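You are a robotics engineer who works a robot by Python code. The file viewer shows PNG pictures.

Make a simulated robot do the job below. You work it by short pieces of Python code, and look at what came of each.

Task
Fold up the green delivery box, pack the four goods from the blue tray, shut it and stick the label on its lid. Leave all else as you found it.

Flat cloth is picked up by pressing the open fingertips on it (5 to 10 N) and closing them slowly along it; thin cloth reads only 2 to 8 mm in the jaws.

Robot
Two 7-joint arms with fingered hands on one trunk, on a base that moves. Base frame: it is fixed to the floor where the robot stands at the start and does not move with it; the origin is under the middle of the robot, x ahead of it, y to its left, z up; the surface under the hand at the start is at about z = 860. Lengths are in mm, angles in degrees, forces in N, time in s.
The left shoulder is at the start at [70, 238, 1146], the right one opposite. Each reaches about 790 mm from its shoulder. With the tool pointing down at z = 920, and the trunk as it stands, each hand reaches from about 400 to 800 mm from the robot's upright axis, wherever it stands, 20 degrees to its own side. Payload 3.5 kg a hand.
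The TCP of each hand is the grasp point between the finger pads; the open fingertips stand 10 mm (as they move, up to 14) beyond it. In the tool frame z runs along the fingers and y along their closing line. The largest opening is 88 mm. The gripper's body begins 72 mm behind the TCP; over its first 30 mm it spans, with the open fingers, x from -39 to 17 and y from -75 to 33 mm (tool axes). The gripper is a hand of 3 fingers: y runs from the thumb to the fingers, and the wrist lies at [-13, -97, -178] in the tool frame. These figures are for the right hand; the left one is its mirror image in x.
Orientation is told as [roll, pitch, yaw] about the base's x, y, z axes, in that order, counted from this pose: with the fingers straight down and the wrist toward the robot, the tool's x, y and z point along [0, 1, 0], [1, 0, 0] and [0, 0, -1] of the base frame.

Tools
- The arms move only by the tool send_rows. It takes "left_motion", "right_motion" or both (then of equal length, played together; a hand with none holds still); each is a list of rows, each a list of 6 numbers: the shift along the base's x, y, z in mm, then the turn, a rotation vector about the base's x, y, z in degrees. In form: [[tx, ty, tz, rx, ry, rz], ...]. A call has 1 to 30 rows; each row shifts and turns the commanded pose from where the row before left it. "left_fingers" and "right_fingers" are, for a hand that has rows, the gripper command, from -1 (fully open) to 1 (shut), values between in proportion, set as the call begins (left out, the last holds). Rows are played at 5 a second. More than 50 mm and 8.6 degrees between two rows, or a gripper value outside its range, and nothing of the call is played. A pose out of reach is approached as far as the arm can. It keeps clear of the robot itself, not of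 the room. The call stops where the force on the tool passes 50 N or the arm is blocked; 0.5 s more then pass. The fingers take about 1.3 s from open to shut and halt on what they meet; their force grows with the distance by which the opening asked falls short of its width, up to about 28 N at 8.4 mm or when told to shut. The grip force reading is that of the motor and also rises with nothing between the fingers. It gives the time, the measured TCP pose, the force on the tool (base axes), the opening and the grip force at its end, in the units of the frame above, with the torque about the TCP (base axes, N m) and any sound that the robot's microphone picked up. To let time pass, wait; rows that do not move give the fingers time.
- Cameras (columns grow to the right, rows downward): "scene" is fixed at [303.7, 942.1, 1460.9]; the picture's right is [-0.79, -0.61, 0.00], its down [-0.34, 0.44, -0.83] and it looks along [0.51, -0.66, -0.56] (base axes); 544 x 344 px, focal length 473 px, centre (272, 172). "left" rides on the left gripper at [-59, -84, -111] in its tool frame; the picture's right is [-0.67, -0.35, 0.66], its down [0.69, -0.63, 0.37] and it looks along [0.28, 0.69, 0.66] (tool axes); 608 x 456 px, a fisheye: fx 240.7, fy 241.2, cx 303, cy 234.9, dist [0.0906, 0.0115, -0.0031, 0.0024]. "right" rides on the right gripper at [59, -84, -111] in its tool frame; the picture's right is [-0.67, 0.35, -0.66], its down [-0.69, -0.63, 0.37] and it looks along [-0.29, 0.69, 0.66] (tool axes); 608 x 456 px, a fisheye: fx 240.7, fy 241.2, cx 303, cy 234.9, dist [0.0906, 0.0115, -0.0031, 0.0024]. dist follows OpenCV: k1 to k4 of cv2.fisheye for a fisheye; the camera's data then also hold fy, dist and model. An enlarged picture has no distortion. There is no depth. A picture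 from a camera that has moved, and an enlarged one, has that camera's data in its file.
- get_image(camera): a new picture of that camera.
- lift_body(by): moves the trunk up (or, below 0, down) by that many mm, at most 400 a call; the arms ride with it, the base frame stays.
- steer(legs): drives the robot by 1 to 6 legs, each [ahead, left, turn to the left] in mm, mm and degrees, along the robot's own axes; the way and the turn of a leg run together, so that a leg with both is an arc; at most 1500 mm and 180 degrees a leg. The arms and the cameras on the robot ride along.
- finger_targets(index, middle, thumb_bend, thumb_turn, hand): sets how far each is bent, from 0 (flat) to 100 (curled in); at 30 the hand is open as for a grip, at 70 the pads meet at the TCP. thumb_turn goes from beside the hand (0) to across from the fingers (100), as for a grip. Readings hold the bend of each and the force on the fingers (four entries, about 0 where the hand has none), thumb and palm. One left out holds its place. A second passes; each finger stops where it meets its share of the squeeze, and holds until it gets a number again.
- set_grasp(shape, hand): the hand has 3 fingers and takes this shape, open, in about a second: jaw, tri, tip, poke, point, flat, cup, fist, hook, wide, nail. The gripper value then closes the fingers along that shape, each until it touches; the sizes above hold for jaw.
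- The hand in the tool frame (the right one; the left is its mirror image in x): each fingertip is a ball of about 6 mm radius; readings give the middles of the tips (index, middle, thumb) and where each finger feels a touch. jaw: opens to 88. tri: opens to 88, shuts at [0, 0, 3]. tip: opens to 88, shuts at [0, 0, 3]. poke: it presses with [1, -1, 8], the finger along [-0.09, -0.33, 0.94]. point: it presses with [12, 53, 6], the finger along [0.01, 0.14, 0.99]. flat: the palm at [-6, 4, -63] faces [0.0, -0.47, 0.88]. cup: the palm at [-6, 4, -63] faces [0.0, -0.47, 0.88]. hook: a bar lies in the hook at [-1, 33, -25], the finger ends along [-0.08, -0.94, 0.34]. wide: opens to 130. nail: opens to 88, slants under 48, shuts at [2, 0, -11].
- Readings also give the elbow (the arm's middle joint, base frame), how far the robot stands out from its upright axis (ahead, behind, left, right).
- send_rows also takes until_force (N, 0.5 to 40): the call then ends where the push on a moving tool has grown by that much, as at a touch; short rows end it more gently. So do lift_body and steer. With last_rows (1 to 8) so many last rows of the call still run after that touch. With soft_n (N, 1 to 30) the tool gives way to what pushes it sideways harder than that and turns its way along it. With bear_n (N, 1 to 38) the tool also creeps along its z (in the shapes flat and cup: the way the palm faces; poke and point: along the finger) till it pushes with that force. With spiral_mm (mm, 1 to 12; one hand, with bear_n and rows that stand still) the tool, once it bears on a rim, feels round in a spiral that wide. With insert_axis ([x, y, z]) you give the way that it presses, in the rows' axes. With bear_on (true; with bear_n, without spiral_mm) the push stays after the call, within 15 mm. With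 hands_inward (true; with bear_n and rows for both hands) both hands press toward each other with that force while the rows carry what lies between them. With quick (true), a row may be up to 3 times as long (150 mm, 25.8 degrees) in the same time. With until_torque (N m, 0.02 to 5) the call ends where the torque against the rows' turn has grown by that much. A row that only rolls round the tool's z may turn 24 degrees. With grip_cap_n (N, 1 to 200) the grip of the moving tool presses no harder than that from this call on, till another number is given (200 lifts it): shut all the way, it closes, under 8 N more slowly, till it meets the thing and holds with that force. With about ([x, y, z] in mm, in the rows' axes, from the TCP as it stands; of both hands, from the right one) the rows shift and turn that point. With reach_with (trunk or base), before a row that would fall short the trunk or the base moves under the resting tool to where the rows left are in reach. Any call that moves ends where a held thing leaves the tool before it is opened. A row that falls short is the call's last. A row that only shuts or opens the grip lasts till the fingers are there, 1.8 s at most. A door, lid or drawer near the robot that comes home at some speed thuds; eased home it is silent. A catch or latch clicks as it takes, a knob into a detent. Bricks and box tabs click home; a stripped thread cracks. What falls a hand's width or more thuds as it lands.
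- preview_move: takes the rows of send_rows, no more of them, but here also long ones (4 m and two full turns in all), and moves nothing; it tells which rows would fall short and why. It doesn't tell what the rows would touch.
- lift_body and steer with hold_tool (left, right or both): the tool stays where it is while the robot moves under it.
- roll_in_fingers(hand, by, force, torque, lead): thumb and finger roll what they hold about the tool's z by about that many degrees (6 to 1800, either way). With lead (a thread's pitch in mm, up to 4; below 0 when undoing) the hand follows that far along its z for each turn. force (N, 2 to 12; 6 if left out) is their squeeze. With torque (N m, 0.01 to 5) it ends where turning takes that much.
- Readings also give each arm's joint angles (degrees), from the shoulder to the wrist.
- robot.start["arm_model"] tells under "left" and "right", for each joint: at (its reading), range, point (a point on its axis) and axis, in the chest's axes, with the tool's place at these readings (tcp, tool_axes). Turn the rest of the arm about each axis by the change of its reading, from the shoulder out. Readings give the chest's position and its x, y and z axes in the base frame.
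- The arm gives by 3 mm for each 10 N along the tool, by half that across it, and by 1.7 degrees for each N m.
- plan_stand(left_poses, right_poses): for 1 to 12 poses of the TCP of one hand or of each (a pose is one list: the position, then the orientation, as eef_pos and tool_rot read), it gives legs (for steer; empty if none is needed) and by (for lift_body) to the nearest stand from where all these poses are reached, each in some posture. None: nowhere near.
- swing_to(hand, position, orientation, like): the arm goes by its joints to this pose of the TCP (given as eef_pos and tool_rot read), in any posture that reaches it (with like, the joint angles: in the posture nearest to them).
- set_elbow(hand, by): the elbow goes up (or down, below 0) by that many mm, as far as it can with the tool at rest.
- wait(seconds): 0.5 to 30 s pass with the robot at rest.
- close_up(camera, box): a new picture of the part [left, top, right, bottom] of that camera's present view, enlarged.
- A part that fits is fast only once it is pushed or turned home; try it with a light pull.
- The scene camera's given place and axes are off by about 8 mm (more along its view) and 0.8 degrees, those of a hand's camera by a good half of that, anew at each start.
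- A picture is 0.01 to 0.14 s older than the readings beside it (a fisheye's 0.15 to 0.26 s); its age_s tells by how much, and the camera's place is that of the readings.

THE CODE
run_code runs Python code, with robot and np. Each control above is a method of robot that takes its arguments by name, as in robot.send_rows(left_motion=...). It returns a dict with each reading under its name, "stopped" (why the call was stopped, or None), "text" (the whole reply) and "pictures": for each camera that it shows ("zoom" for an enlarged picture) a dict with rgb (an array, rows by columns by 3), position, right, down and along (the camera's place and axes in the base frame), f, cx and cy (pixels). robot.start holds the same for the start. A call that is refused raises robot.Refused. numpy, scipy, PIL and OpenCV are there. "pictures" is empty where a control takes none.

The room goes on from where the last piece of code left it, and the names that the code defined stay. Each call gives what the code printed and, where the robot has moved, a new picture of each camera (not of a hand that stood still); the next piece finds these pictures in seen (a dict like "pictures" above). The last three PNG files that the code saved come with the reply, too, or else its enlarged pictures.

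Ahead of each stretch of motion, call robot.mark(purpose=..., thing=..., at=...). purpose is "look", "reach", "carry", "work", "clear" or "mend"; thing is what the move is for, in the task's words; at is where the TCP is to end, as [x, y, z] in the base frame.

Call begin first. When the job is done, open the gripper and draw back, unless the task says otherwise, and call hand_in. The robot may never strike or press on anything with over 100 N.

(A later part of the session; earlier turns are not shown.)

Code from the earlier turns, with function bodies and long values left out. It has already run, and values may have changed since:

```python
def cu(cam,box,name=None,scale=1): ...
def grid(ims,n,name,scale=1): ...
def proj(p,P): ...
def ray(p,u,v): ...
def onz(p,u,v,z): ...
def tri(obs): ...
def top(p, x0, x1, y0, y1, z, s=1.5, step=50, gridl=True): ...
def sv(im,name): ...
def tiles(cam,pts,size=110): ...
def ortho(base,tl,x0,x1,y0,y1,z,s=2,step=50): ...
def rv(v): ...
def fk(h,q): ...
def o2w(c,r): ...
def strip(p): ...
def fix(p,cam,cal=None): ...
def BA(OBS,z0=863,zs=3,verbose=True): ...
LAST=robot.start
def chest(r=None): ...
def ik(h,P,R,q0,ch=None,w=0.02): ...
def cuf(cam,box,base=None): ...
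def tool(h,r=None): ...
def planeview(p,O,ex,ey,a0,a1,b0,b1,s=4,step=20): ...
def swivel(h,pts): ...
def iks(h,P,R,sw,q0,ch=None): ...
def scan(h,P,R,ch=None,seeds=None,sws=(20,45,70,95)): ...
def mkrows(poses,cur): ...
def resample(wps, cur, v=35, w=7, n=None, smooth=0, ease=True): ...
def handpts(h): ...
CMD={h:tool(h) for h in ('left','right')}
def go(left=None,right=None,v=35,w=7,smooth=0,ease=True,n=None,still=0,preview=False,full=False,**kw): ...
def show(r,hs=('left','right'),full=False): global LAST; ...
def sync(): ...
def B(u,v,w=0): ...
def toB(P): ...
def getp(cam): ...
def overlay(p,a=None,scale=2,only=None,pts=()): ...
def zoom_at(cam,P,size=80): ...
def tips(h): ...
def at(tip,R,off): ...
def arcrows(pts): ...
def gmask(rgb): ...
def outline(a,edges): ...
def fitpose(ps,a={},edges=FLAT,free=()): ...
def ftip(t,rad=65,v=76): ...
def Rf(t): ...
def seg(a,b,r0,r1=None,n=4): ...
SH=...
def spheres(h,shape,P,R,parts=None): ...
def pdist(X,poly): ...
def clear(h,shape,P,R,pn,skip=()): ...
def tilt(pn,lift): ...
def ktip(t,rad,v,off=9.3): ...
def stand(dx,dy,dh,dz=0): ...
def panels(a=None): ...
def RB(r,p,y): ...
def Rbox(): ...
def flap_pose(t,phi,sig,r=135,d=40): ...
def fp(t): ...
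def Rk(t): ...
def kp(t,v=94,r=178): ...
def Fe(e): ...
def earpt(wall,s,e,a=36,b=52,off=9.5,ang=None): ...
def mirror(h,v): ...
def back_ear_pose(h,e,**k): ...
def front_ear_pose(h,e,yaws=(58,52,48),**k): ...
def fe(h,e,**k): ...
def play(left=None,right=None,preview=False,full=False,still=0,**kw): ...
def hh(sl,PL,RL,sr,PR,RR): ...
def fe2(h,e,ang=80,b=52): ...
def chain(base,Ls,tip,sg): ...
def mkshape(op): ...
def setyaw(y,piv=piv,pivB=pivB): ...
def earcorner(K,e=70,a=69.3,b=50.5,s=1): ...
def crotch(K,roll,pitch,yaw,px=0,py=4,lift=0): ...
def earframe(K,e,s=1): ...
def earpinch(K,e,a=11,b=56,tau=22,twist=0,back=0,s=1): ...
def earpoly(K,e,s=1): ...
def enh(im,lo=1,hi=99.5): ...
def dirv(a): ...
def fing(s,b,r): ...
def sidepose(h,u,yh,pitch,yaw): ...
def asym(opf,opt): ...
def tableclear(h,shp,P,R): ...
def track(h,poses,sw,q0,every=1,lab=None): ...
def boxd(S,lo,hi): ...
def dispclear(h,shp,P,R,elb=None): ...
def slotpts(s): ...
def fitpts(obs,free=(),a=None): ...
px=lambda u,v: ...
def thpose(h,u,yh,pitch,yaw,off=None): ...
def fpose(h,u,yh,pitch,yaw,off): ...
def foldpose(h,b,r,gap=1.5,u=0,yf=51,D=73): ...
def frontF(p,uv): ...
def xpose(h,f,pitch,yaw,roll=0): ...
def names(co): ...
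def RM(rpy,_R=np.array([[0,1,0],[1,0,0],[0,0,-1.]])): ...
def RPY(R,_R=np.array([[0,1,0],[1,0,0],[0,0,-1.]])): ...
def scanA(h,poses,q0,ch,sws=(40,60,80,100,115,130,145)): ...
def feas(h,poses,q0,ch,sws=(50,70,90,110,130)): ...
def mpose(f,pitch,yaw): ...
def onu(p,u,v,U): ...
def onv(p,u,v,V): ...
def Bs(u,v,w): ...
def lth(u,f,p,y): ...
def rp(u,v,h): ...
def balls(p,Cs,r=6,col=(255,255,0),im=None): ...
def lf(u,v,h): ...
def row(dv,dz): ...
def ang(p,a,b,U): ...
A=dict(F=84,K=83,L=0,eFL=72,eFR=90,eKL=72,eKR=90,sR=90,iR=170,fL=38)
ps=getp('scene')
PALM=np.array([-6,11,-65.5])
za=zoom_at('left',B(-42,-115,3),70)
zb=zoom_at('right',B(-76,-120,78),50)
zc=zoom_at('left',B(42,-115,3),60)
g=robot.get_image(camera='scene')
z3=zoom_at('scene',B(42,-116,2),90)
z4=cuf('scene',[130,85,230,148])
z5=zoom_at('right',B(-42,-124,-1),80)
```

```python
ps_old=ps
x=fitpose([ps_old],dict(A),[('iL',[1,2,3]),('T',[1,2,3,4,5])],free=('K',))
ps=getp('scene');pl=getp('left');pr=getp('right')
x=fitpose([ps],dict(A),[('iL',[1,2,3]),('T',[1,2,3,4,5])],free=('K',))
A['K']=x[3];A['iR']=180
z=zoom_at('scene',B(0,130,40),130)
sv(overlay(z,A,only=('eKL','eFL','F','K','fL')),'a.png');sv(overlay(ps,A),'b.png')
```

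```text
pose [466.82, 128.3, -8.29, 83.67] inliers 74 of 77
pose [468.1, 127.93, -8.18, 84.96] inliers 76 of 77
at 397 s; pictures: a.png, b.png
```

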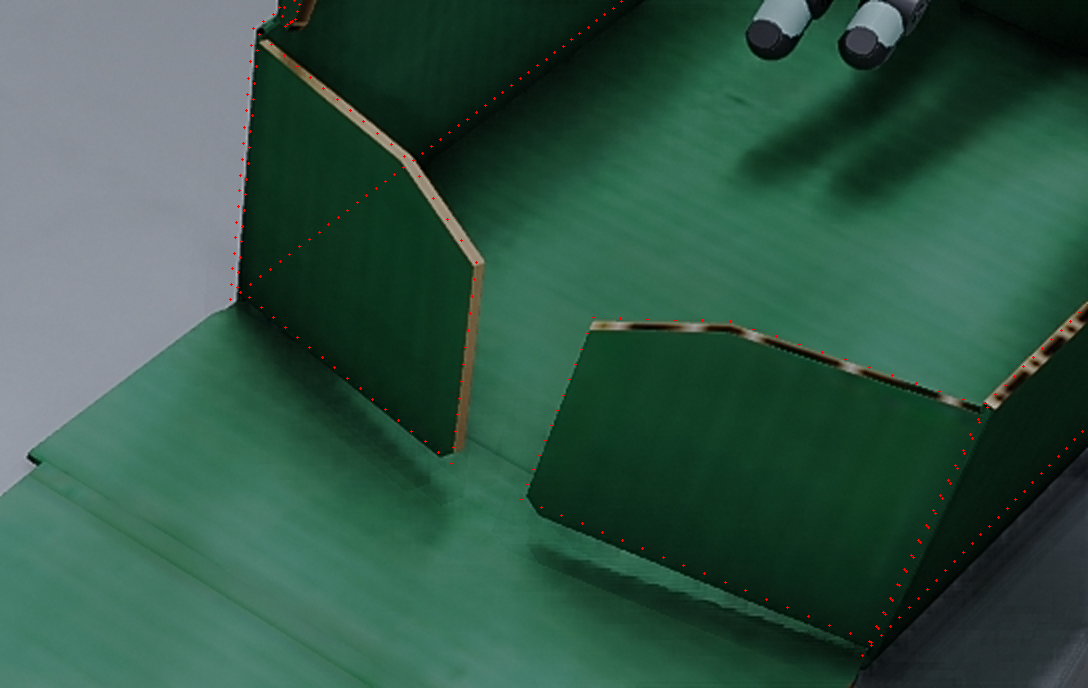

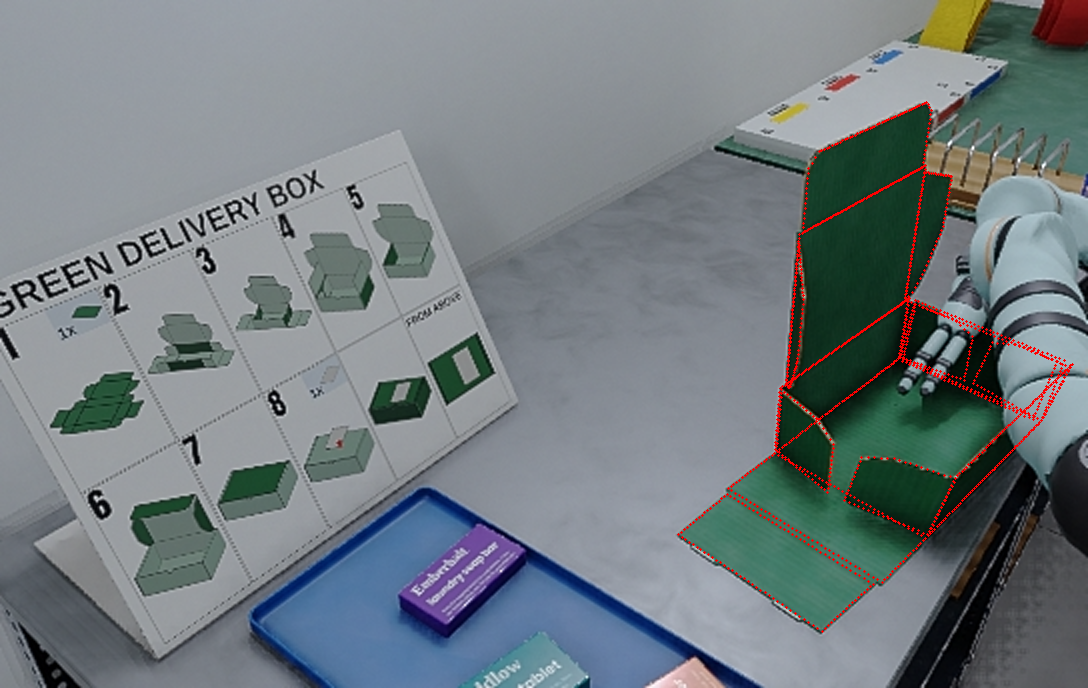

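```python
ql=np.array(LAST['left_joint angles'])
for K in (85,91):
  for e in (72,85,100):
    for tau in (20,35):
        A2=dict(A,K=K,eKL=e,F=85);pn=panels(A2);P,R=earpinch(K,e,a=30,b=60,tau=tau)
        c=clear('left','o20' if K==85 else 'o0',P,R,pn,skip=('eKL',))
        print(K,e,tau,toB(P).round(),RPY(R).round(),c,feas('left',[(P,R)],ql,chest()))
```

```text
85 72 20 [ 26. 140.  35.] [  15.   -2. -116.] {'idx': ('eFL', 20), 'mid': ('base', 27), 'th': ('sL', 24), 'palm': ('fL', 23), 'body': ('fL', 2)} [47]
85 72 35 [ 26. 140.  35.] [  30.   -2. -116.] {'idx': ('eFL', 10), 'mid': ('eFL', 27), 'th': ('sL', 24), 'palm': ('eFL', 13), 'body': ('fL', 28)} [52]
85 85 20 [ 23. 127.  35.] [  15.   -0. -103.] {'idx': ('base', 24), 'mid': ('base', 27), 'th': ('eFL', 20), 'palm': ('fL', 29), 'body': ('fL', 6)} [49]
85 85 35 [ 23. 127.  35.] [  30.   -0. -103.] {'idx': ('base', 23), 'mid': ('base', 30), 'th': ('eFL', 9), 'palm': ('eFL', 16), 'body': ('fL', 34)} [57]
85 100 20 [ 23. 111.  35.] [ 15.   1. -88.] {'idx': ('base', 23), 'mid': ('base', 27), 'th': ('eFL', 13), 'palm': ('eFL', 36), 'body': ('fL', 18)} [57]
85 100 35 [ 23. 111.  35.] [ 30.   1. -88.] {'idx': ('base', 22), 'mid': ('base', 29), 'th': ('eFL', 3), 'palm': ('eFL', 21), 'body': ('eFL', 29)} [52]
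91 72 20 [ 23. 140.  29.] [  21.    0. -116.] {'idx': ('eFL', 11), 'mid': ('sL', 22), 'th': ('sL', 19), 'palm': ('eFL', 16), 'body': ('fL', 2)} [49]
91 72 35 [ 23. 140.  29.] [  36.    0. -116.] {'idx': ('eFL', 0), 'mid': ('eFL', 17), 'th': ('eFL', 16), 'palm': ('eFL', 0), 'body': ('fL', 28)} [53]
91 85 20 [ 20. 127.  29.] [  21.    0. -103.] {'idx': ('base', 17), 'mid': ('base', 22), 'th': ('eFL', 7), 'palm': ('eFL', 19), 'body': ('fL', 6)} [57]
91 85 35 [ 20. 127.  29.] [  36.    0. -103.] {'idx': ('base', 16), 'mid': ('base', 24), 'th': ('eFL', -3), 'palm': ('eFL', 2), 'body': ('eFL', 30)} [53]
91 100 20 [ 20. 111.  29.] [ 21.  -0. -88.] {'idx': ('base', 17), 'mid': ('base', 22), 'th': ('eFL', 6), 'palm': ('eFL', 23), 'body': ('fL', 18)} [58]
91 100 35 [ 20. 111.  29.] [ 36.  -0. -88.] {'idx': ('base', 16), 'mid': ('base', 24), 'th': ('eFL', -2), 'palm': ('eFL', 8), 'body': ('eFL', 16)} [48]
at 397 s; pictures: none, as the robot has not moved
```

```python
A.update(K=85,F=85,eKL=73);pn=panels(A)
Pg,Rg=earpinch(85,75,a=33,b=60,tau=27)
PL,RL=tool('left');CMD['left']=(PL-[0,0,6],RL);b0=toB(PL)
WL=[(B(b0[0]-2,b0[1]+1,70),RL),(B(b0[0]-4,b0[1]+6,104),RL),(B(-28,0,112),RB(10,0,-94)),(Pg-Rg[:,2]*68+B(0,-18,0)-B(0,0,0),Rg),(Pg-Rg[:,2]*45,Rg),(Pg,Rg)]
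path=[(PL+[0,0,-1],RL),(PL+[0,0,3],RL)]+resample(WL,(PL+[0,0,3],RL),v=24,w=6,smooth=1)
for P,R in path[2:]: c=clear('left','o30',P,R,pn);k=min(c,key=lambda n:c[n][1]);print(toB(P).round(),k,c[k],hh('o30',P,R,'o130',*tool('right')))
play(left=path,preview=True)
```

```text
[ -50. -119.   49.] mid ('sR', 9) 27
[ -52. -118.   69.] mid ('sR', 8) 27
[ -52. -113.   90.] mid ('sR', 8) 30
[ -50. -101.  102.] idx ('sR', 16) 36
[-46. -81. 106.] idx ('iR', 23) 38
[-41. -59. 108.] idx ('iR', 38) 38
[-36. -36. 109.] idx ('F', 47) 45
[-31. -14. 111.] idx ('F', 51) 54
[-26.   8. 111.] idx ('F', 55) 63
[-21.  31. 109.] idx ('F', 58) 75
[-16.  53. 107.] idx ('F', 61) 88
[-11.  75. 105.] th ('eFL', 50) 102
[ -6.  97. 103.] th ('eKL', 38) 117
[ -1. 118.  99.] th ('eKL', 26) 131
[  6. 133.  87.] th ('eKL', 16) 138
[ 13. 139.  69.] th ('eKL', 11) 137
[ 20. 139.  51.] th ('eKL', 13) 132
[ 25. 137.  38.] th ('eKL', 13) 128
20 rows: every row is in reach
left fingertips at the last pose, as now bent (base frame): [[509.0, 254.0, 896.0], [520.0, 248.0, 901.0], [520.0, 266.0, 899.0]]
at 397 s; pictures: scene
```

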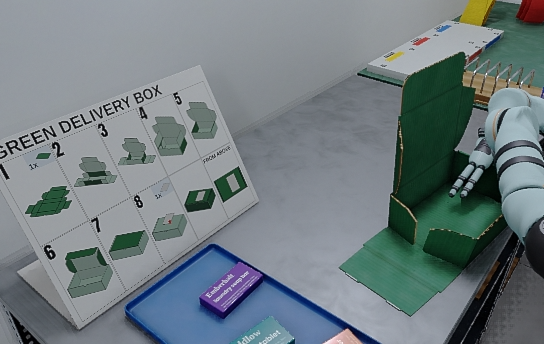

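```python
robot.mark(purpose='reach',thing='left back ear of the green delivery box',at=[float(v) for v in Pg])
r=play(left=path,left_fingers=1-2*30/88,full=True);show(r,('right',))
print(toB(tool('left')[0]))
pl=getp('left');sv(overlay(pl,A,only=('eKL','eFL','F','K','fL','base')),'b.png')
zc=zoom_at('left',B(0,-115,3),120);sv(enh(zc['rgb']),'c.png')
```

```text
t 401.6 stopped None
  left [513.1, 261.6, 900.9] [21.8, -1.4, -113.1] F [-0.2, -0.2, -0.1] w 28.7 gf 0.0 ff [0.0, 0.0, 0.0, 0.0, 0.0, 0.0] touch None
     q [63.7, 29.0, -37.1, 74.2, 111.1, -87.2, -54.2] elbow [275.8, 539.9, 1015.9] jaw bend [57.0, 57.0, 58.0, 100.0] tips [[-5.3, 19.8, 3.7], [9.5, 19.6, 3.4], [-0.2, -21.8, 2.9]]
   ['heard: click, click']
   base [-56.3, 229.0, 0.1] chest [-44.4, 229.5, 1144.9] [-222.0, 233.0]
t 401.6 stopped None
  right [470.3, 26.2, 866.4] [0.0, -10.6, 82.7] F [0.1, 0.7, 40.4] w 135.9 gf 19.0 ff [0.1, 0.0, 0.0, 0.0, 0.5, 38.6] touch [None, None, [-0.6, -72.7, -6.7]]
   ['heard: click, click']
[ 25.5 138.7  37.6]
at 402 s; pictures: scene, left, b.png, c.png
```

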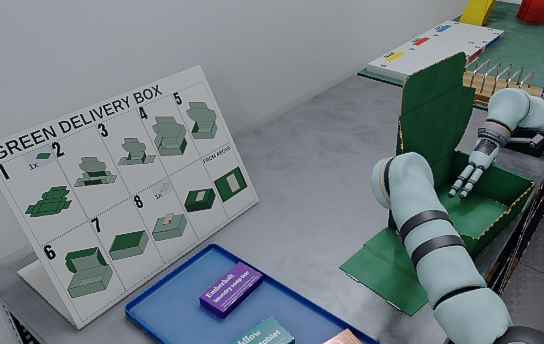

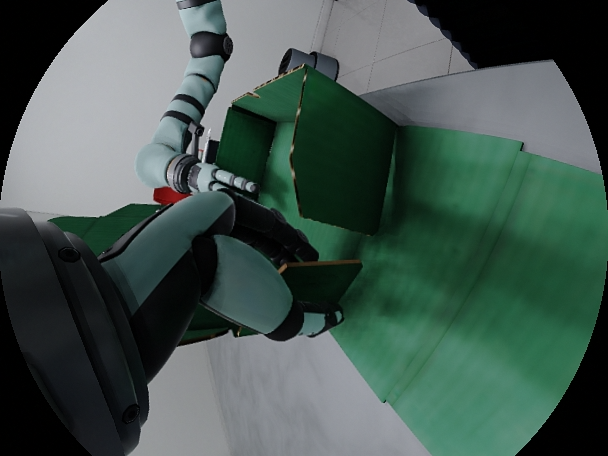

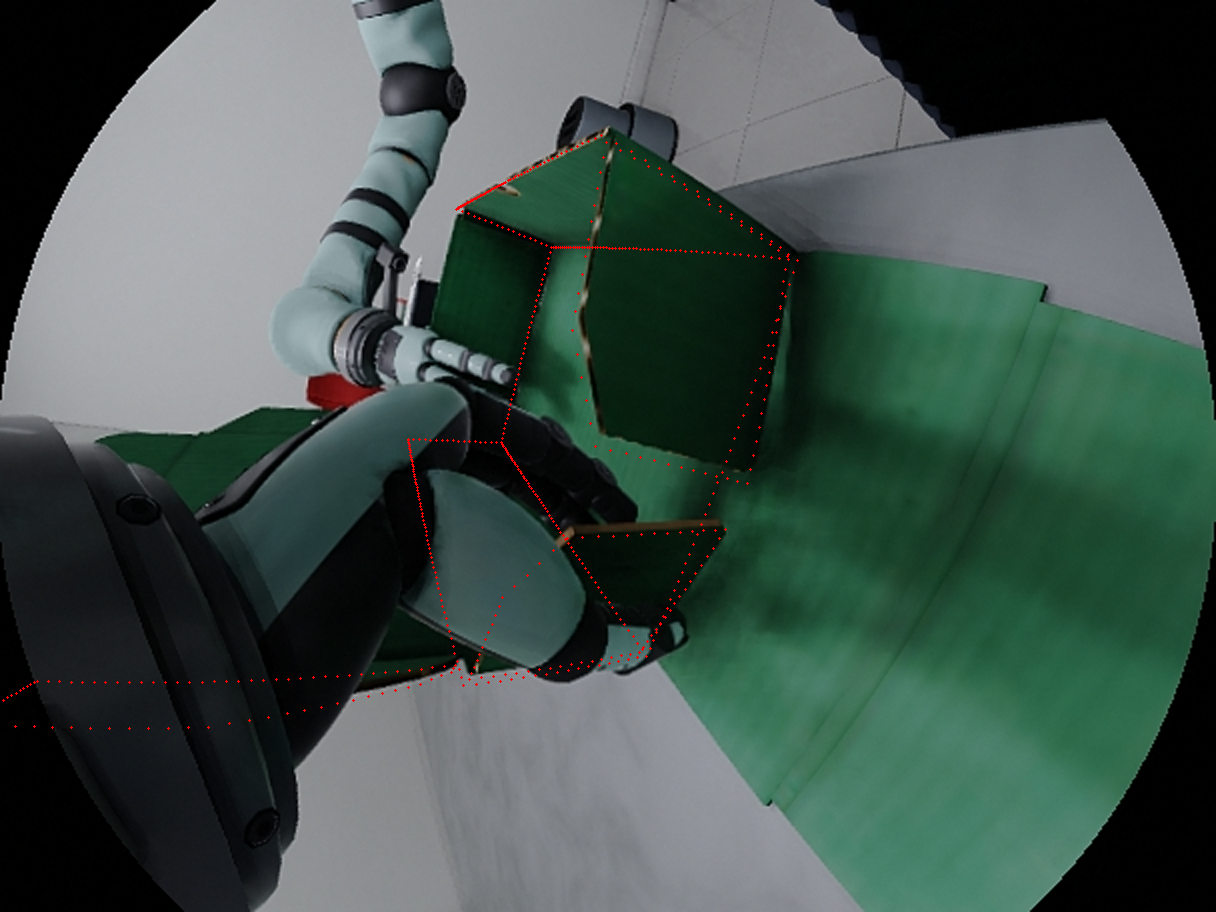

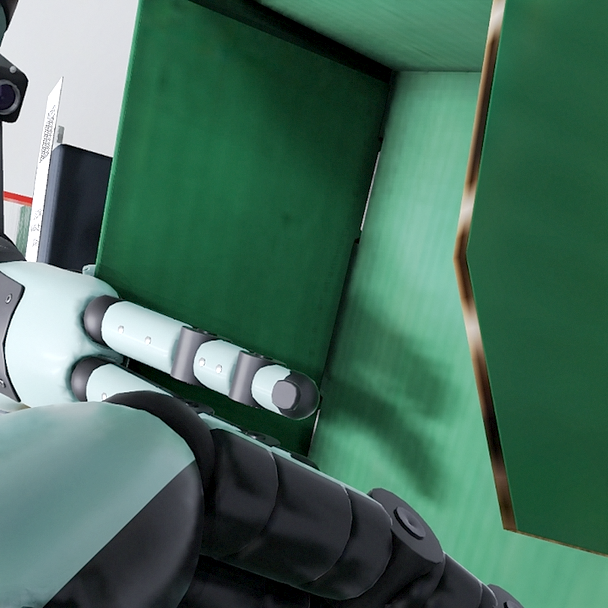

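```python
ps=getp('scene')
x=fitpose([ps],dict(A),[('iL',[2,3]),('T',[1,2,3,4,5])],free=('K',));A['K']=x[3]
SH['o42']=mkshape(42)
FT=np.array([2,27,3.]);TT=np.array([0,-27,2.5])
def lfp(f,p,y,r=0): return at(B(*f),RB(r,p,y),FT)
def ltp(f,p,y,r=0): return at(B(*f),RB(r,p,y),TT)
PL,RL=tool('left');CMD['left']=(PL,RL)
WL=[(PL-RL[:,2]*62,RL),lfp((-12,140,135),-18,-60,10),lfp((20,149,150),-36,-16),lfp((48,149,150),-36,-12)]
path=resample(WL,CMD['left'],v=24,w=7.5,smooth=1);pn=panels(A)
for P,R in path: c=clear('left','o30',P,R,pn);k=min(c,key=lambda n:c[n][1]);print(toB(P).round(),k,c[k])
ql=np.array(LAST['left_joint angles'])
push=[lfp((u,149,150-0.25*(u-60)),-36,-12) for u in (60,90,120,145)]
print(feas('left',path[::3]+push,ql,chest(),sws=(20,35,50,70,90)))
play(left=path+push,preview=True)
for u,L,f in ((55,0,38),(90,-6,12),(120,-14,-15),(145,-17,-45)):
    P,R=lfp((u,149,150-0.25*(u-60)),-36,-12);print(u,clear('left','o42',P,R,panels(dict(A,L=L,fL=f))))
```

```text
pose [466.77, 128.68, -8.3, 84.86] inliers 64 of 68
[ 21. 140.  51.] mid ('eKL', 12)
[ 14. 142.  71.] mid ('eKL', 13)
[  6. 145.  89.] idx ('eFL', 22)
[  0. 148. 100.] idx ('eFL', 29)
[ -5. 150. 105.] idx ('eFL', 33)
[-10. 153. 111.] idx ('eFL', 37)
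[-15. 155. 116.] idx ('eFL', 41)
[-20. 158. 121.] idx ('eFL', 46)
[-24. 160. 126.] idx ('eFL', 51)
[-24. 160. 129.] mid ('fL', 50)
[-21. 160. 131.] mid ('fL', 45)
[-17. 158. 132.] mid ('fL', 40)
[-13. 157. 134.] mid ('fL', 35)
[ -9. 155. 135.] mid ('fL', 31)
[ -1. 154. 136.] mid ('fL', 24)
[ 11. 153. 136.] mid ('fL', 12)
[ 24. 152. 137.] mid ('fL', 1)
[51, 52, 45, 34, 26, 26, 32, 40, 48, 55]
21 rows: every row is in reach
left fingertips at the last pose, as now bent (base frame): [[626.0, 248.0, 986.0], [631.0, 262.0, 986.0], [596.0, 265.0, 962.0]]
55 {'idx': ('fL', 5), 'mid': ('fL', -7), 'th': ('fL', 38), 'palm': ('fL', 38), 'body': ('fL', 86)}
90 {'idx': ('fL', -3), 'mid': ('fL', -8), 'th': ('fL', 30), 'palm': ('fL', 41), 'body': ('F', 80)}
120 {'idx': ('fL', -8), 'mid': ('fL', -8), 'th': ('fL', 21), 'palm': ('fL', 50), 'body': ('eFL', 75)}
145 {'idx': ('fL', -8), 'mid': ('fL', -2), 'th': ('fL', 19), 'palm': ('fL', 39), 'body': ('eFL', 70)}
at 402 s; pictures: scene
```

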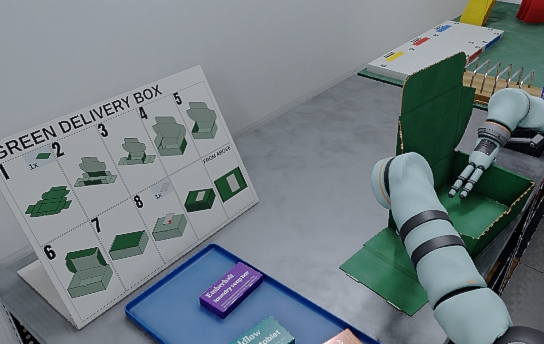

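```python
robot.mark(purpose='mend',thing='left flap of the lid of the green delivery box',at=[float(v) for v in lfp((115,148,138),-36,-12)[0]])
r=play(left=path,left_fingers=1-2*42/88)
push=resample([lfp((115,148,138),-36,-12)],CMD['left'],v=6,ease=False)
r=play(left=push,until_force=5.5,full=True);show(r,('right',))
print([toB(t).round(1) for t in tips('left')])
ps=getp('scene');pl=getp('left')
A3=dict(A,L=-12,fL=-12)
sv(overlay(ps,A3),'a.png');sv(overlay(pl,A3),'b.png')
```

```text
t 406.3 stopped None
  left [515.8, 272.8, 998.4] [0.0, -35.8, -20.4] F [-0.5, 0.1, -0.6] w 41.7 gf 0.0 ff [0.0, 0.0, 0.1, 0.0, 0.0, 0.1] touch None
t 409.5 stopped None
  left [581.3, 264.7, 987.1] [0.1, -35.8, -20.4] F [-2.2, 1.2, 0.2] w 41.1 gf 0.2 ff [2.5, 0.1, 0.0, 0.0, 0.0, 0.0] touch [[-7.5, 26.5, 9.9], None, None]
     q [51.2, 21.5, -28.5, 97.7, 25.9, -64.9, 50.3] elbow [238.1, 523.1, 951.7] jaw bend [52.0, 51.0, 51.0, 100.0] tips [[-4.1, 25.4, 2.0], [9.2, 26.9, 4.2], [0.0, -27.8, 3.7]]
   base [-56.3, 229.0, 0.1] chest [-44.9, 229.9, 1144.8] [-222.0, 233.0]
t 409.5 stopped None
  right [470.2, 26.6, 865.9] [0.0, -10.4, 82.7] F [0.2, 1.0, 38.9] w 135.9 gf 18.7 ff [0.1, 0.1, 0.0, 0.0, 0.6, 37.0] touch [None, None, [-0.6, -72.2, -7.9]]
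[array([114.1, 142.6, 137. ]), array([119.4, 155. , 136.1]), array([ 73.8, 155.4, 104.5])]
at 410 s; pictures: scene, left, a.png, b.png
```

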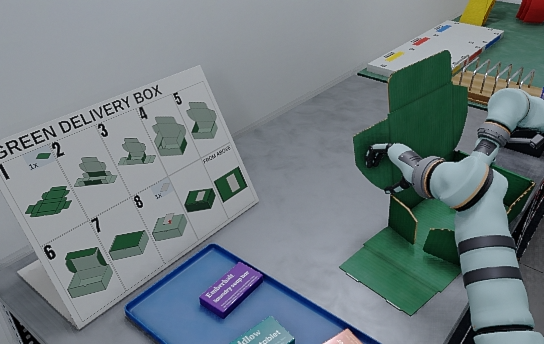

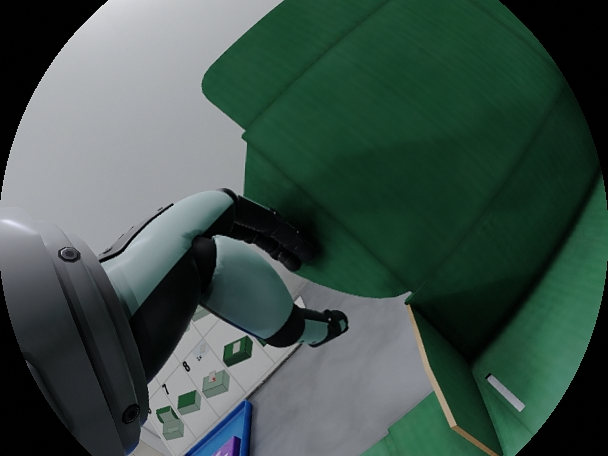

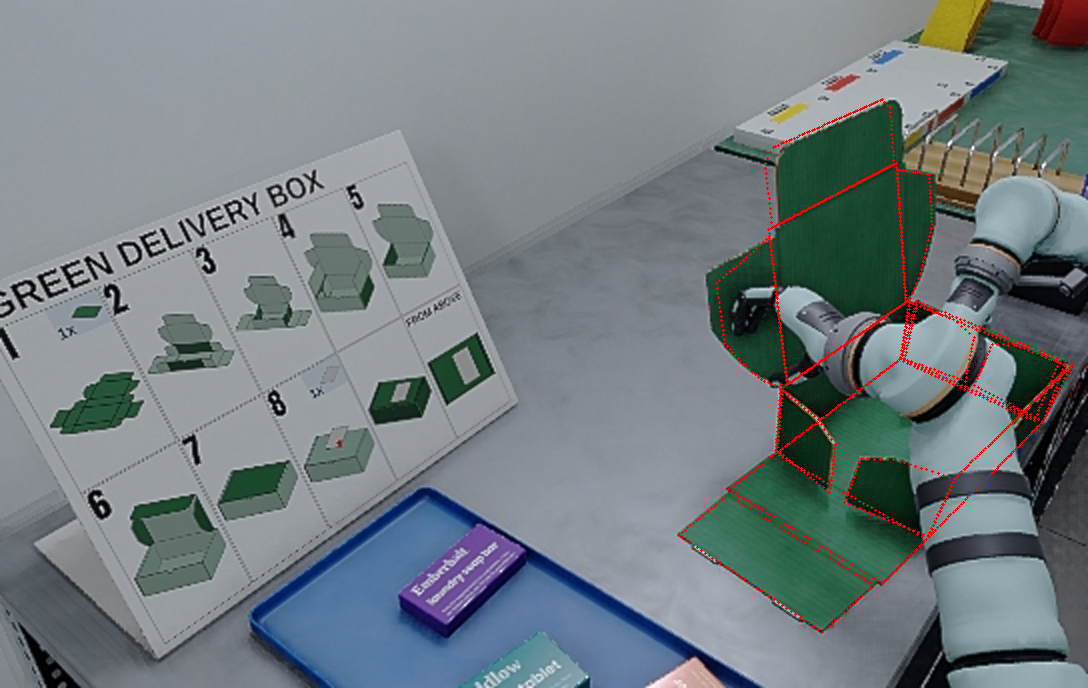

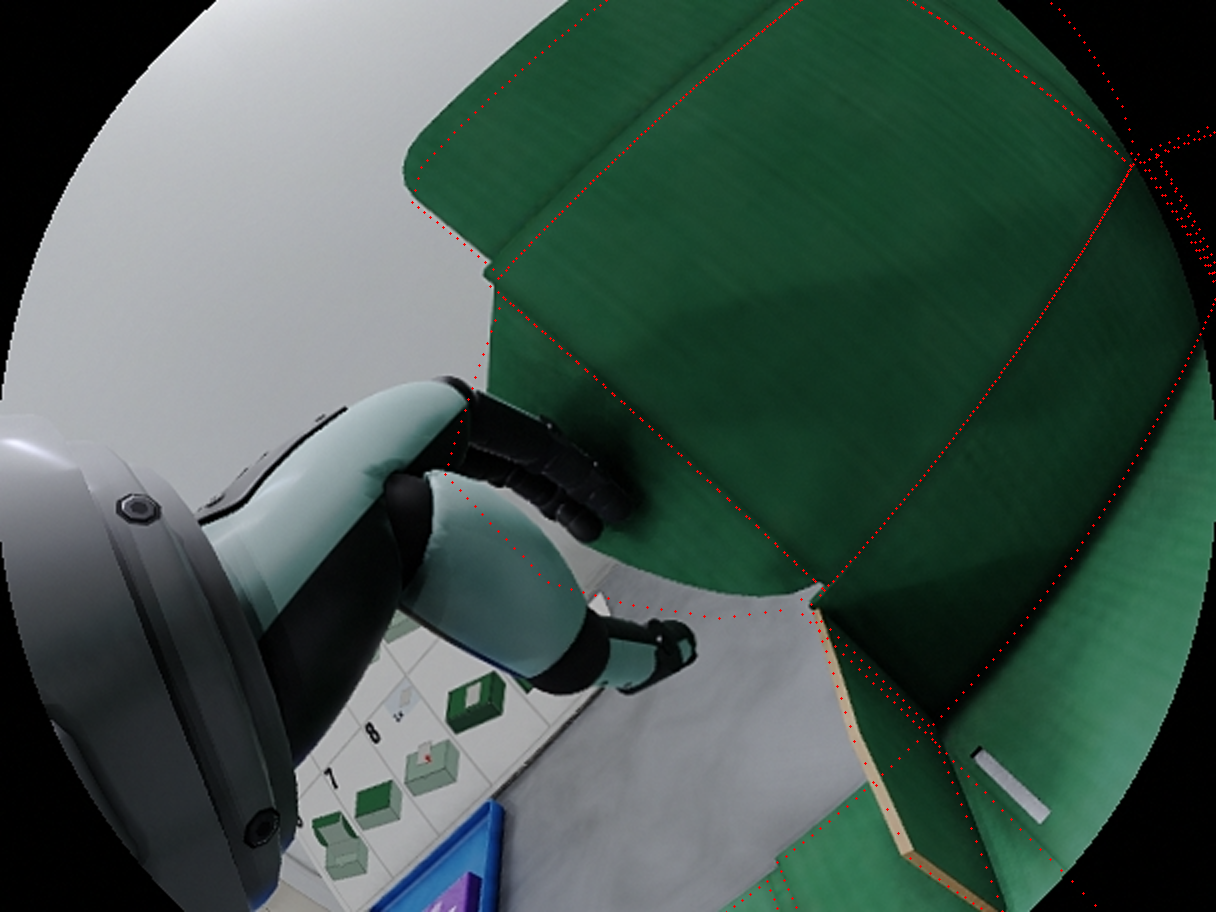

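```python
push=resample([lfp((130,146,135),-36,-12)],CMD['left'],v=5,ease=False)
r=play(left=push,until_force=4)
print([toB(t).round(1) for t in tips('left')])
WL=[lfp((85,150,142),-36,-12),lfp((35,160,146),-38,-14),lfp((-20,190,135),-42,-18)]
robot.mark(purpose='reach',thing='left side wall of the green delivery box',at=[float(v) for v in WL[-1][0]])
path=resample(WL,CMD['left'],v=20,w=6,smooth=1)
r=play(left=path,full=True)
ps=getp('scene');pl=getp('left')
A3=dict(A,L=0,fL=5)
sv(overlay(ps,A3),'a.png');sv(overlay(pl,A3),'b.png')
```

```text
t 410.8 stopped None
  left [593.7, 259.8, 983.8] [-0.1, -35.9, -20.3] F [-2.5, 1.2, 1.2] w 42.4 gf 0.0 ff [2.5, 0.0, 0.0, 0.0, 0.0, 0.0] touch [[-7.5, 29.7, 9.9], None, None]
[array([130.6, 137.5, 133.9]), array([132.3, 152. , 132.9]), array([ 86.8, 152.3, 101.2])]
t 413.3 stopped None
  left [455.9, 327.3, 981.6] [0.1, -41.8, -26.8] F [0.0, 0.2, -0.4] w 42.3 gf 0.1 ff [0.1, 0.0, 0.1, 0.1, 0.0, 0.0] touch None
     q [28.2, 35.2, -24.2, 129.3, 27.3, -61.2, 48.5] elbow [134.9, 617.9, 913.1] jaw bend [51.0, 51.0, 51.0, 100.0] tips [[-5.4, 27.3, 2.5], [9.2, 26.9, 4.2], [-0.3, -28.1, 2.3]]
   base [-56.3, 228.9, 0.1] chest [-45.3, 229.6, 1143.4] [-222.0, 233.0]
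at 413 s; pictures: scene, left, a.png, b.png
```

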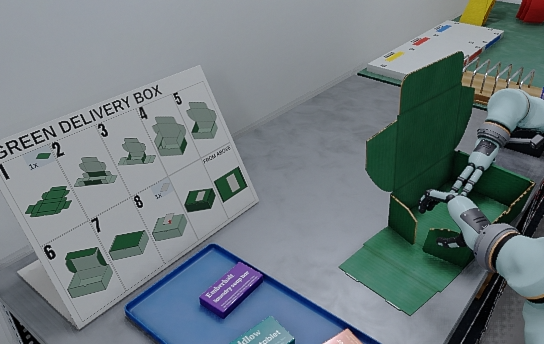

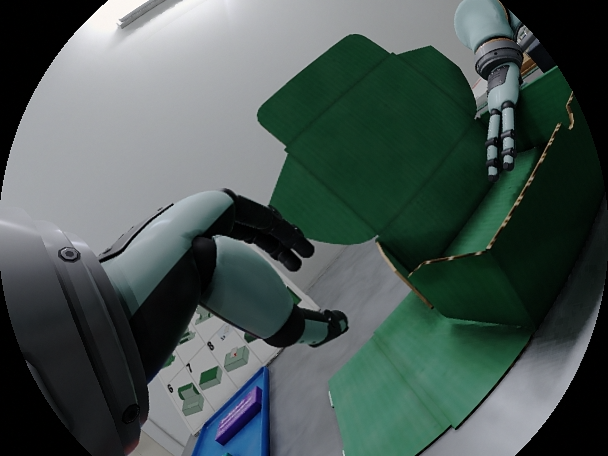

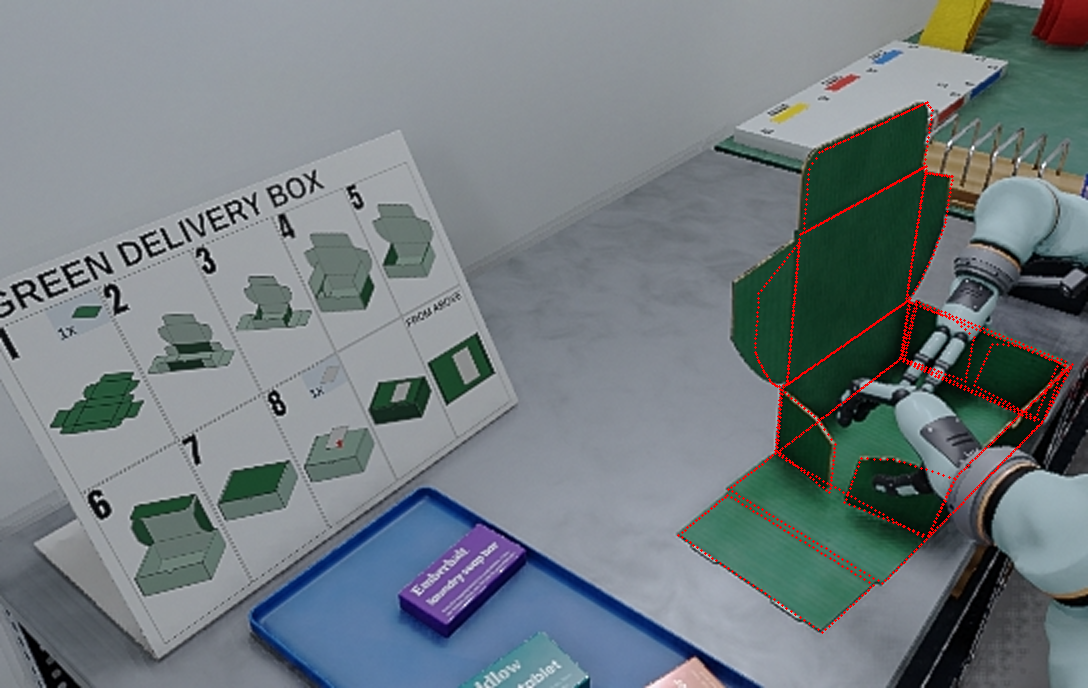

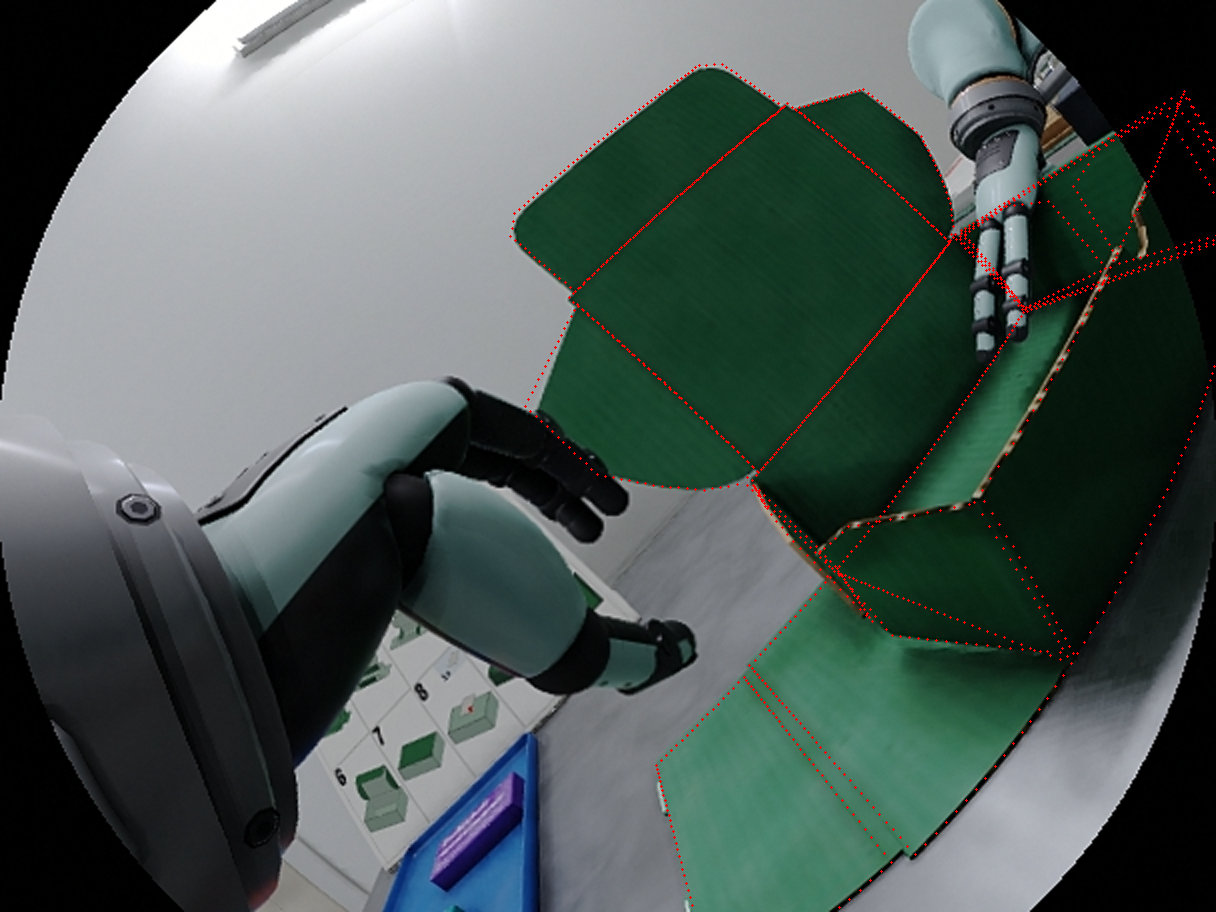

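```python
A.update(fL=-18,L=0,eKL=72,eFL=72)
SH['o76']=mkshape(76)
def emin(name,P,R,sh='o76',h='left'):
    S=np.vstack(list(spheres(h,sh,P,R).values()));best=None
    for e in range(150,60,-1):
        p=panels(dict(A,**{name:e}))[name]
        if (pdist(S[:,:3],p)-S[:,3]-1.6).min()<0: return e+1
    return 60
for v in (160,150,130,110,95,88,82,76):
    P,R=B(0,v,50),RB(0,0,0)
    print(v,emin('eFL',P,R),emin('eKL',P,R),clear('left','o76',P,R,panels(A),skip=('eFL','eKL')),hh('o76',P,R,'o130',*tool('right')))
z=zoom_at('scene',B(0,130,40),130);sv(overlay(z,A,only=('eKL','eFL','F','K','fL')),'a.png')
```

```text
160 60 60 {'idx': ('sL', 40), 'mid': ('sL', 40), 'th': ('sL', 40), 'palm': ('fL', 70), 'body': ('F', 70)} 177
150 65 72 {'idx': ('K', 35), 'mid': ('sL', 40), 'th': ('F', 39), 'palm': ('fL', 67), 'body': ('F', 65)} 167
130 90 98 {'idx': ('K', 30), 'mid': ('K', 32), 'th': ('F', 32), 'palm': ('L', 61), 'body': ('F', 59)} 147
110 117 125 {'idx': ('K', 30), 'mid': ('K', 28), 'th': ('F', 31), 'palm': ('L', 61), 'body': ('F', 57)} 128
95 134 140 {'idx': ('K', 30), 'mid': ('K', 28), 'th': ('F', 31), 'palm': ('L', 61), 'body': ('F', 57)} 113
88 139 145 {'idx': ('K', 30), 'mid': ('K', 28), 'th': ('F', 31), 'palm': ('L', 61), 'body': ('F', 57)} 106
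82 144 148 {'idx': ('K', 30), 'mid': ('K', 28), 'th': ('F', 31), 'palm': ('L', 61), 'body': ('F', 57)} 100
76 147 151 {'idx': ('K', 30), 'mid': ('K', 28), 'th': ('F', 31), 'palm': ('L', 61), 'body': ('F', 57)} 95
at 413 s; pictures: a.png
```

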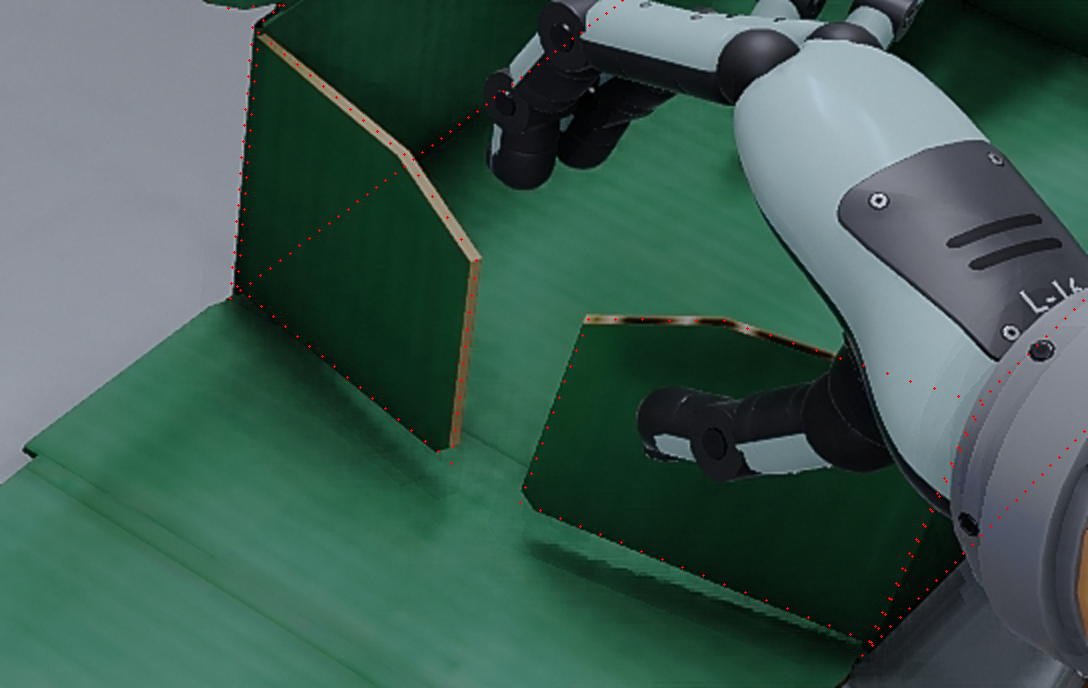

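```python
R0b=RB(0,0,0)
WL=[(B(-14,178,90),RB(0,-16,-6)),(B(-3,164,52),R0b),(B(-3,150,48),R0b)]
path=resample(WL,CMD['left'],v=18,w=7.5,smooth=1)
print([min(v[1] for v in clear('left','o76',P,R,panels(A)).values()) for P,R in path])
robot.mark(purpose='work',thing='left ears of the green delivery box',at=[float(v) for v in B(-3,76,48)])
path+=resample([(B(-3,100,48),R0b)],path[-1],v=12,ease=False)
r=play(left=path,left_fingers=1-2*80/88)
r=play(left=resample([(B(-3,74,48),R0b)],CMD['left'],v=4,ease=False),until_force=7,full=True)
print([toB(t).round(1) for t in tips('left')])
ps=getp('scene');pl=getp('left')
A3=dict(A,eKL=145,eFL=145)
z=zoom_at('scene',B(0,100,40),150);sv(overlay(z,A3,only=('eKL','eFL','F','K')),'a.png');sv(overlay(pl,A3,only=('eKL','eFL','F','K')),'b.png')
```

```text
[65, 60, 52, 38, 24, 16, 8, 0]
t 416.4 stopped None
  left [480.5, 225.2, 909.3] [0.1, 0.2, -8.3] F [0.5, 1.3, 1.1] w 80.1 gf 0.1 ff [1.0, 0.1, 0.0, 0.1, 0.9, 0.0] touch [[-8.5, 50.2, 6.3], None, [-1.2, -53.2, 6.5]]
t 418.4 stopped None
  left [476.7, 199.4, 909.8] [0.1, 0.1, -8.4] F [-0.5, 0.5, 1.0] w 80.0 gf 0.0 ff [0.5, 0.0, 0.1, 0.0, 0.5, 0.0] touch [[-9.2, 51.1, 8.2], None, [-3.5, -53.9, 6.8]]
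     q [60.7, 12.0, -40.4, 93.1, 56.9, -116.8, 89.0] elbow [263.5, 459.1, 977.5] jaw bend [34.0, 34.0, 33.0, 97.0] tips [[-4.0, 44.6, 3.5], [9.2, 45.8, 2.5], [0.0, -46.5, 1.5]]
   base [-56.3, 228.9, 0.1] chest [-44.5, 228.9, 1145.3] [-222.0, 233.0]
[array([44.2, 67.3, 42.9]), array([45.4, 80.5, 43.9]), array([-46.9,  71.5,  45.1])]
at 418 s; pictures: scene, left, a.png, b.png
```

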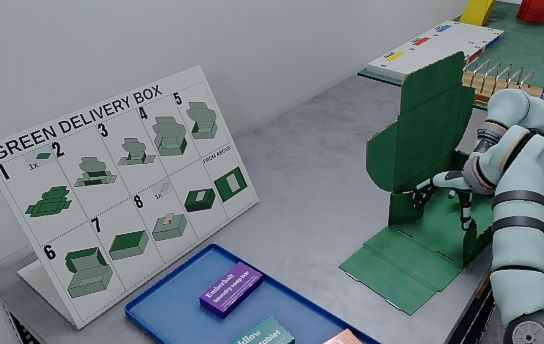

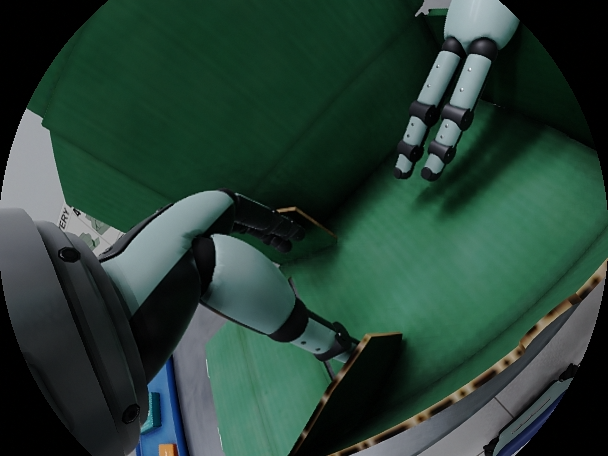

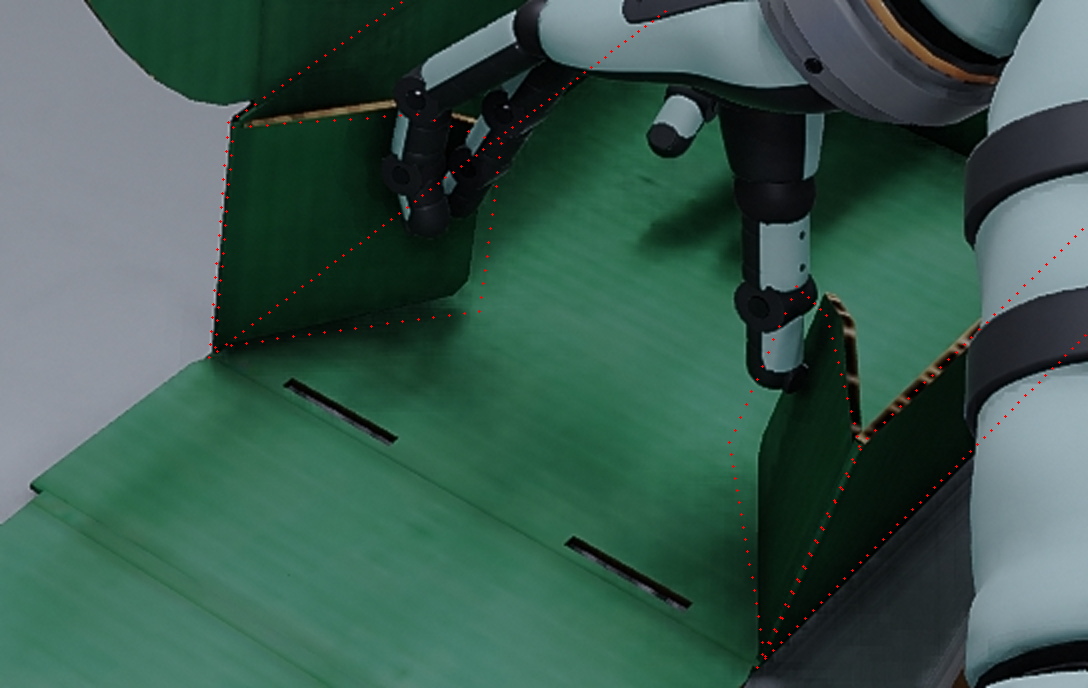

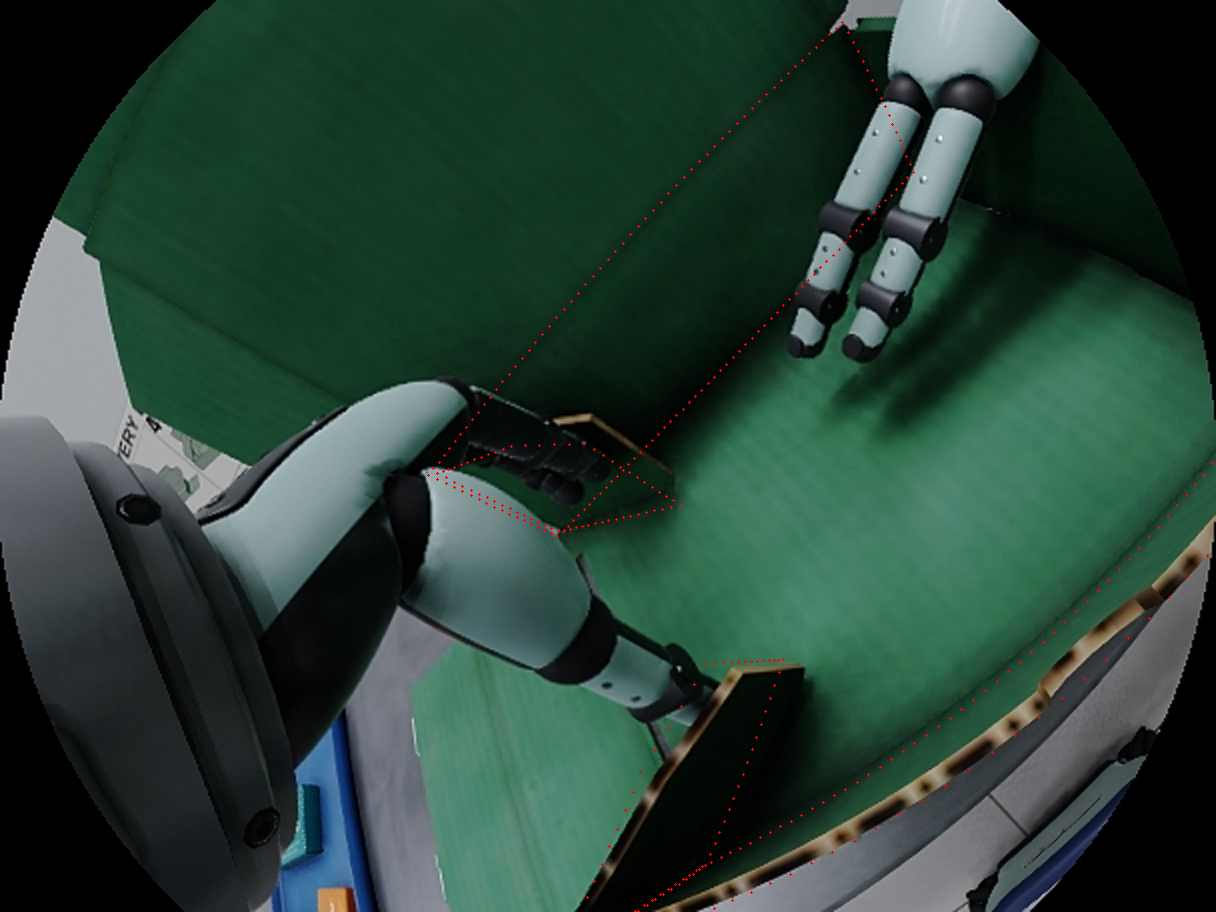

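```python
path=resample([(B(-3,150,50),R0b)],CMD['left'],v=8,ease=False)
path+=resample([(B(-10,185,56),RB(0,-6,-4)),(B(-45,228,62),RB(0,-26,-14))],path[-1],v=18,w=7,smooth=1)
robot.mark(purpose='reach',thing='left side wall of the green delivery box',at=[float(v) for v in path[-1][0]])
r=play(left=path,full=True)
ps=getp('scene');pl=getp('left')
A.update(eKL=88,eFL=88)
z=zoom_at('scene',B(0,130,40),150);sv(overlay(z,A,only=('eKL','eFL','F','K')),'a.png');sv(overlay(pl,A),'b.png')
```

```text
t 422.3 stopped None
  left [458.6, 360.0, 923.9] [-0.3, -25.8, -22.3] F [-0.1, -0.1, -0.4] w 80.2 gf 0.0 ff [0.0, 0.0, 0.0, 0.0, 0.0, 0.1] touch None
     q [32.0, 43.0, -28.6, 124.8, 39.0, -71.7, 57.0] elbow [148.8, 646.8, 941.7] jaw bend [33.0, 34.0, 33.0, 98.0] tips [[-4.0, 44.6, 3.5], [9.2, 45.8, 2.5], [0.0, -47.4, 2.0]]
   base [-56.3, 228.9, 0.1] chest [-44.9, 232.3, 1146.0] [-222.0, 233.0]
at 422 s; pictures: scene, left, a.png, b.png
```

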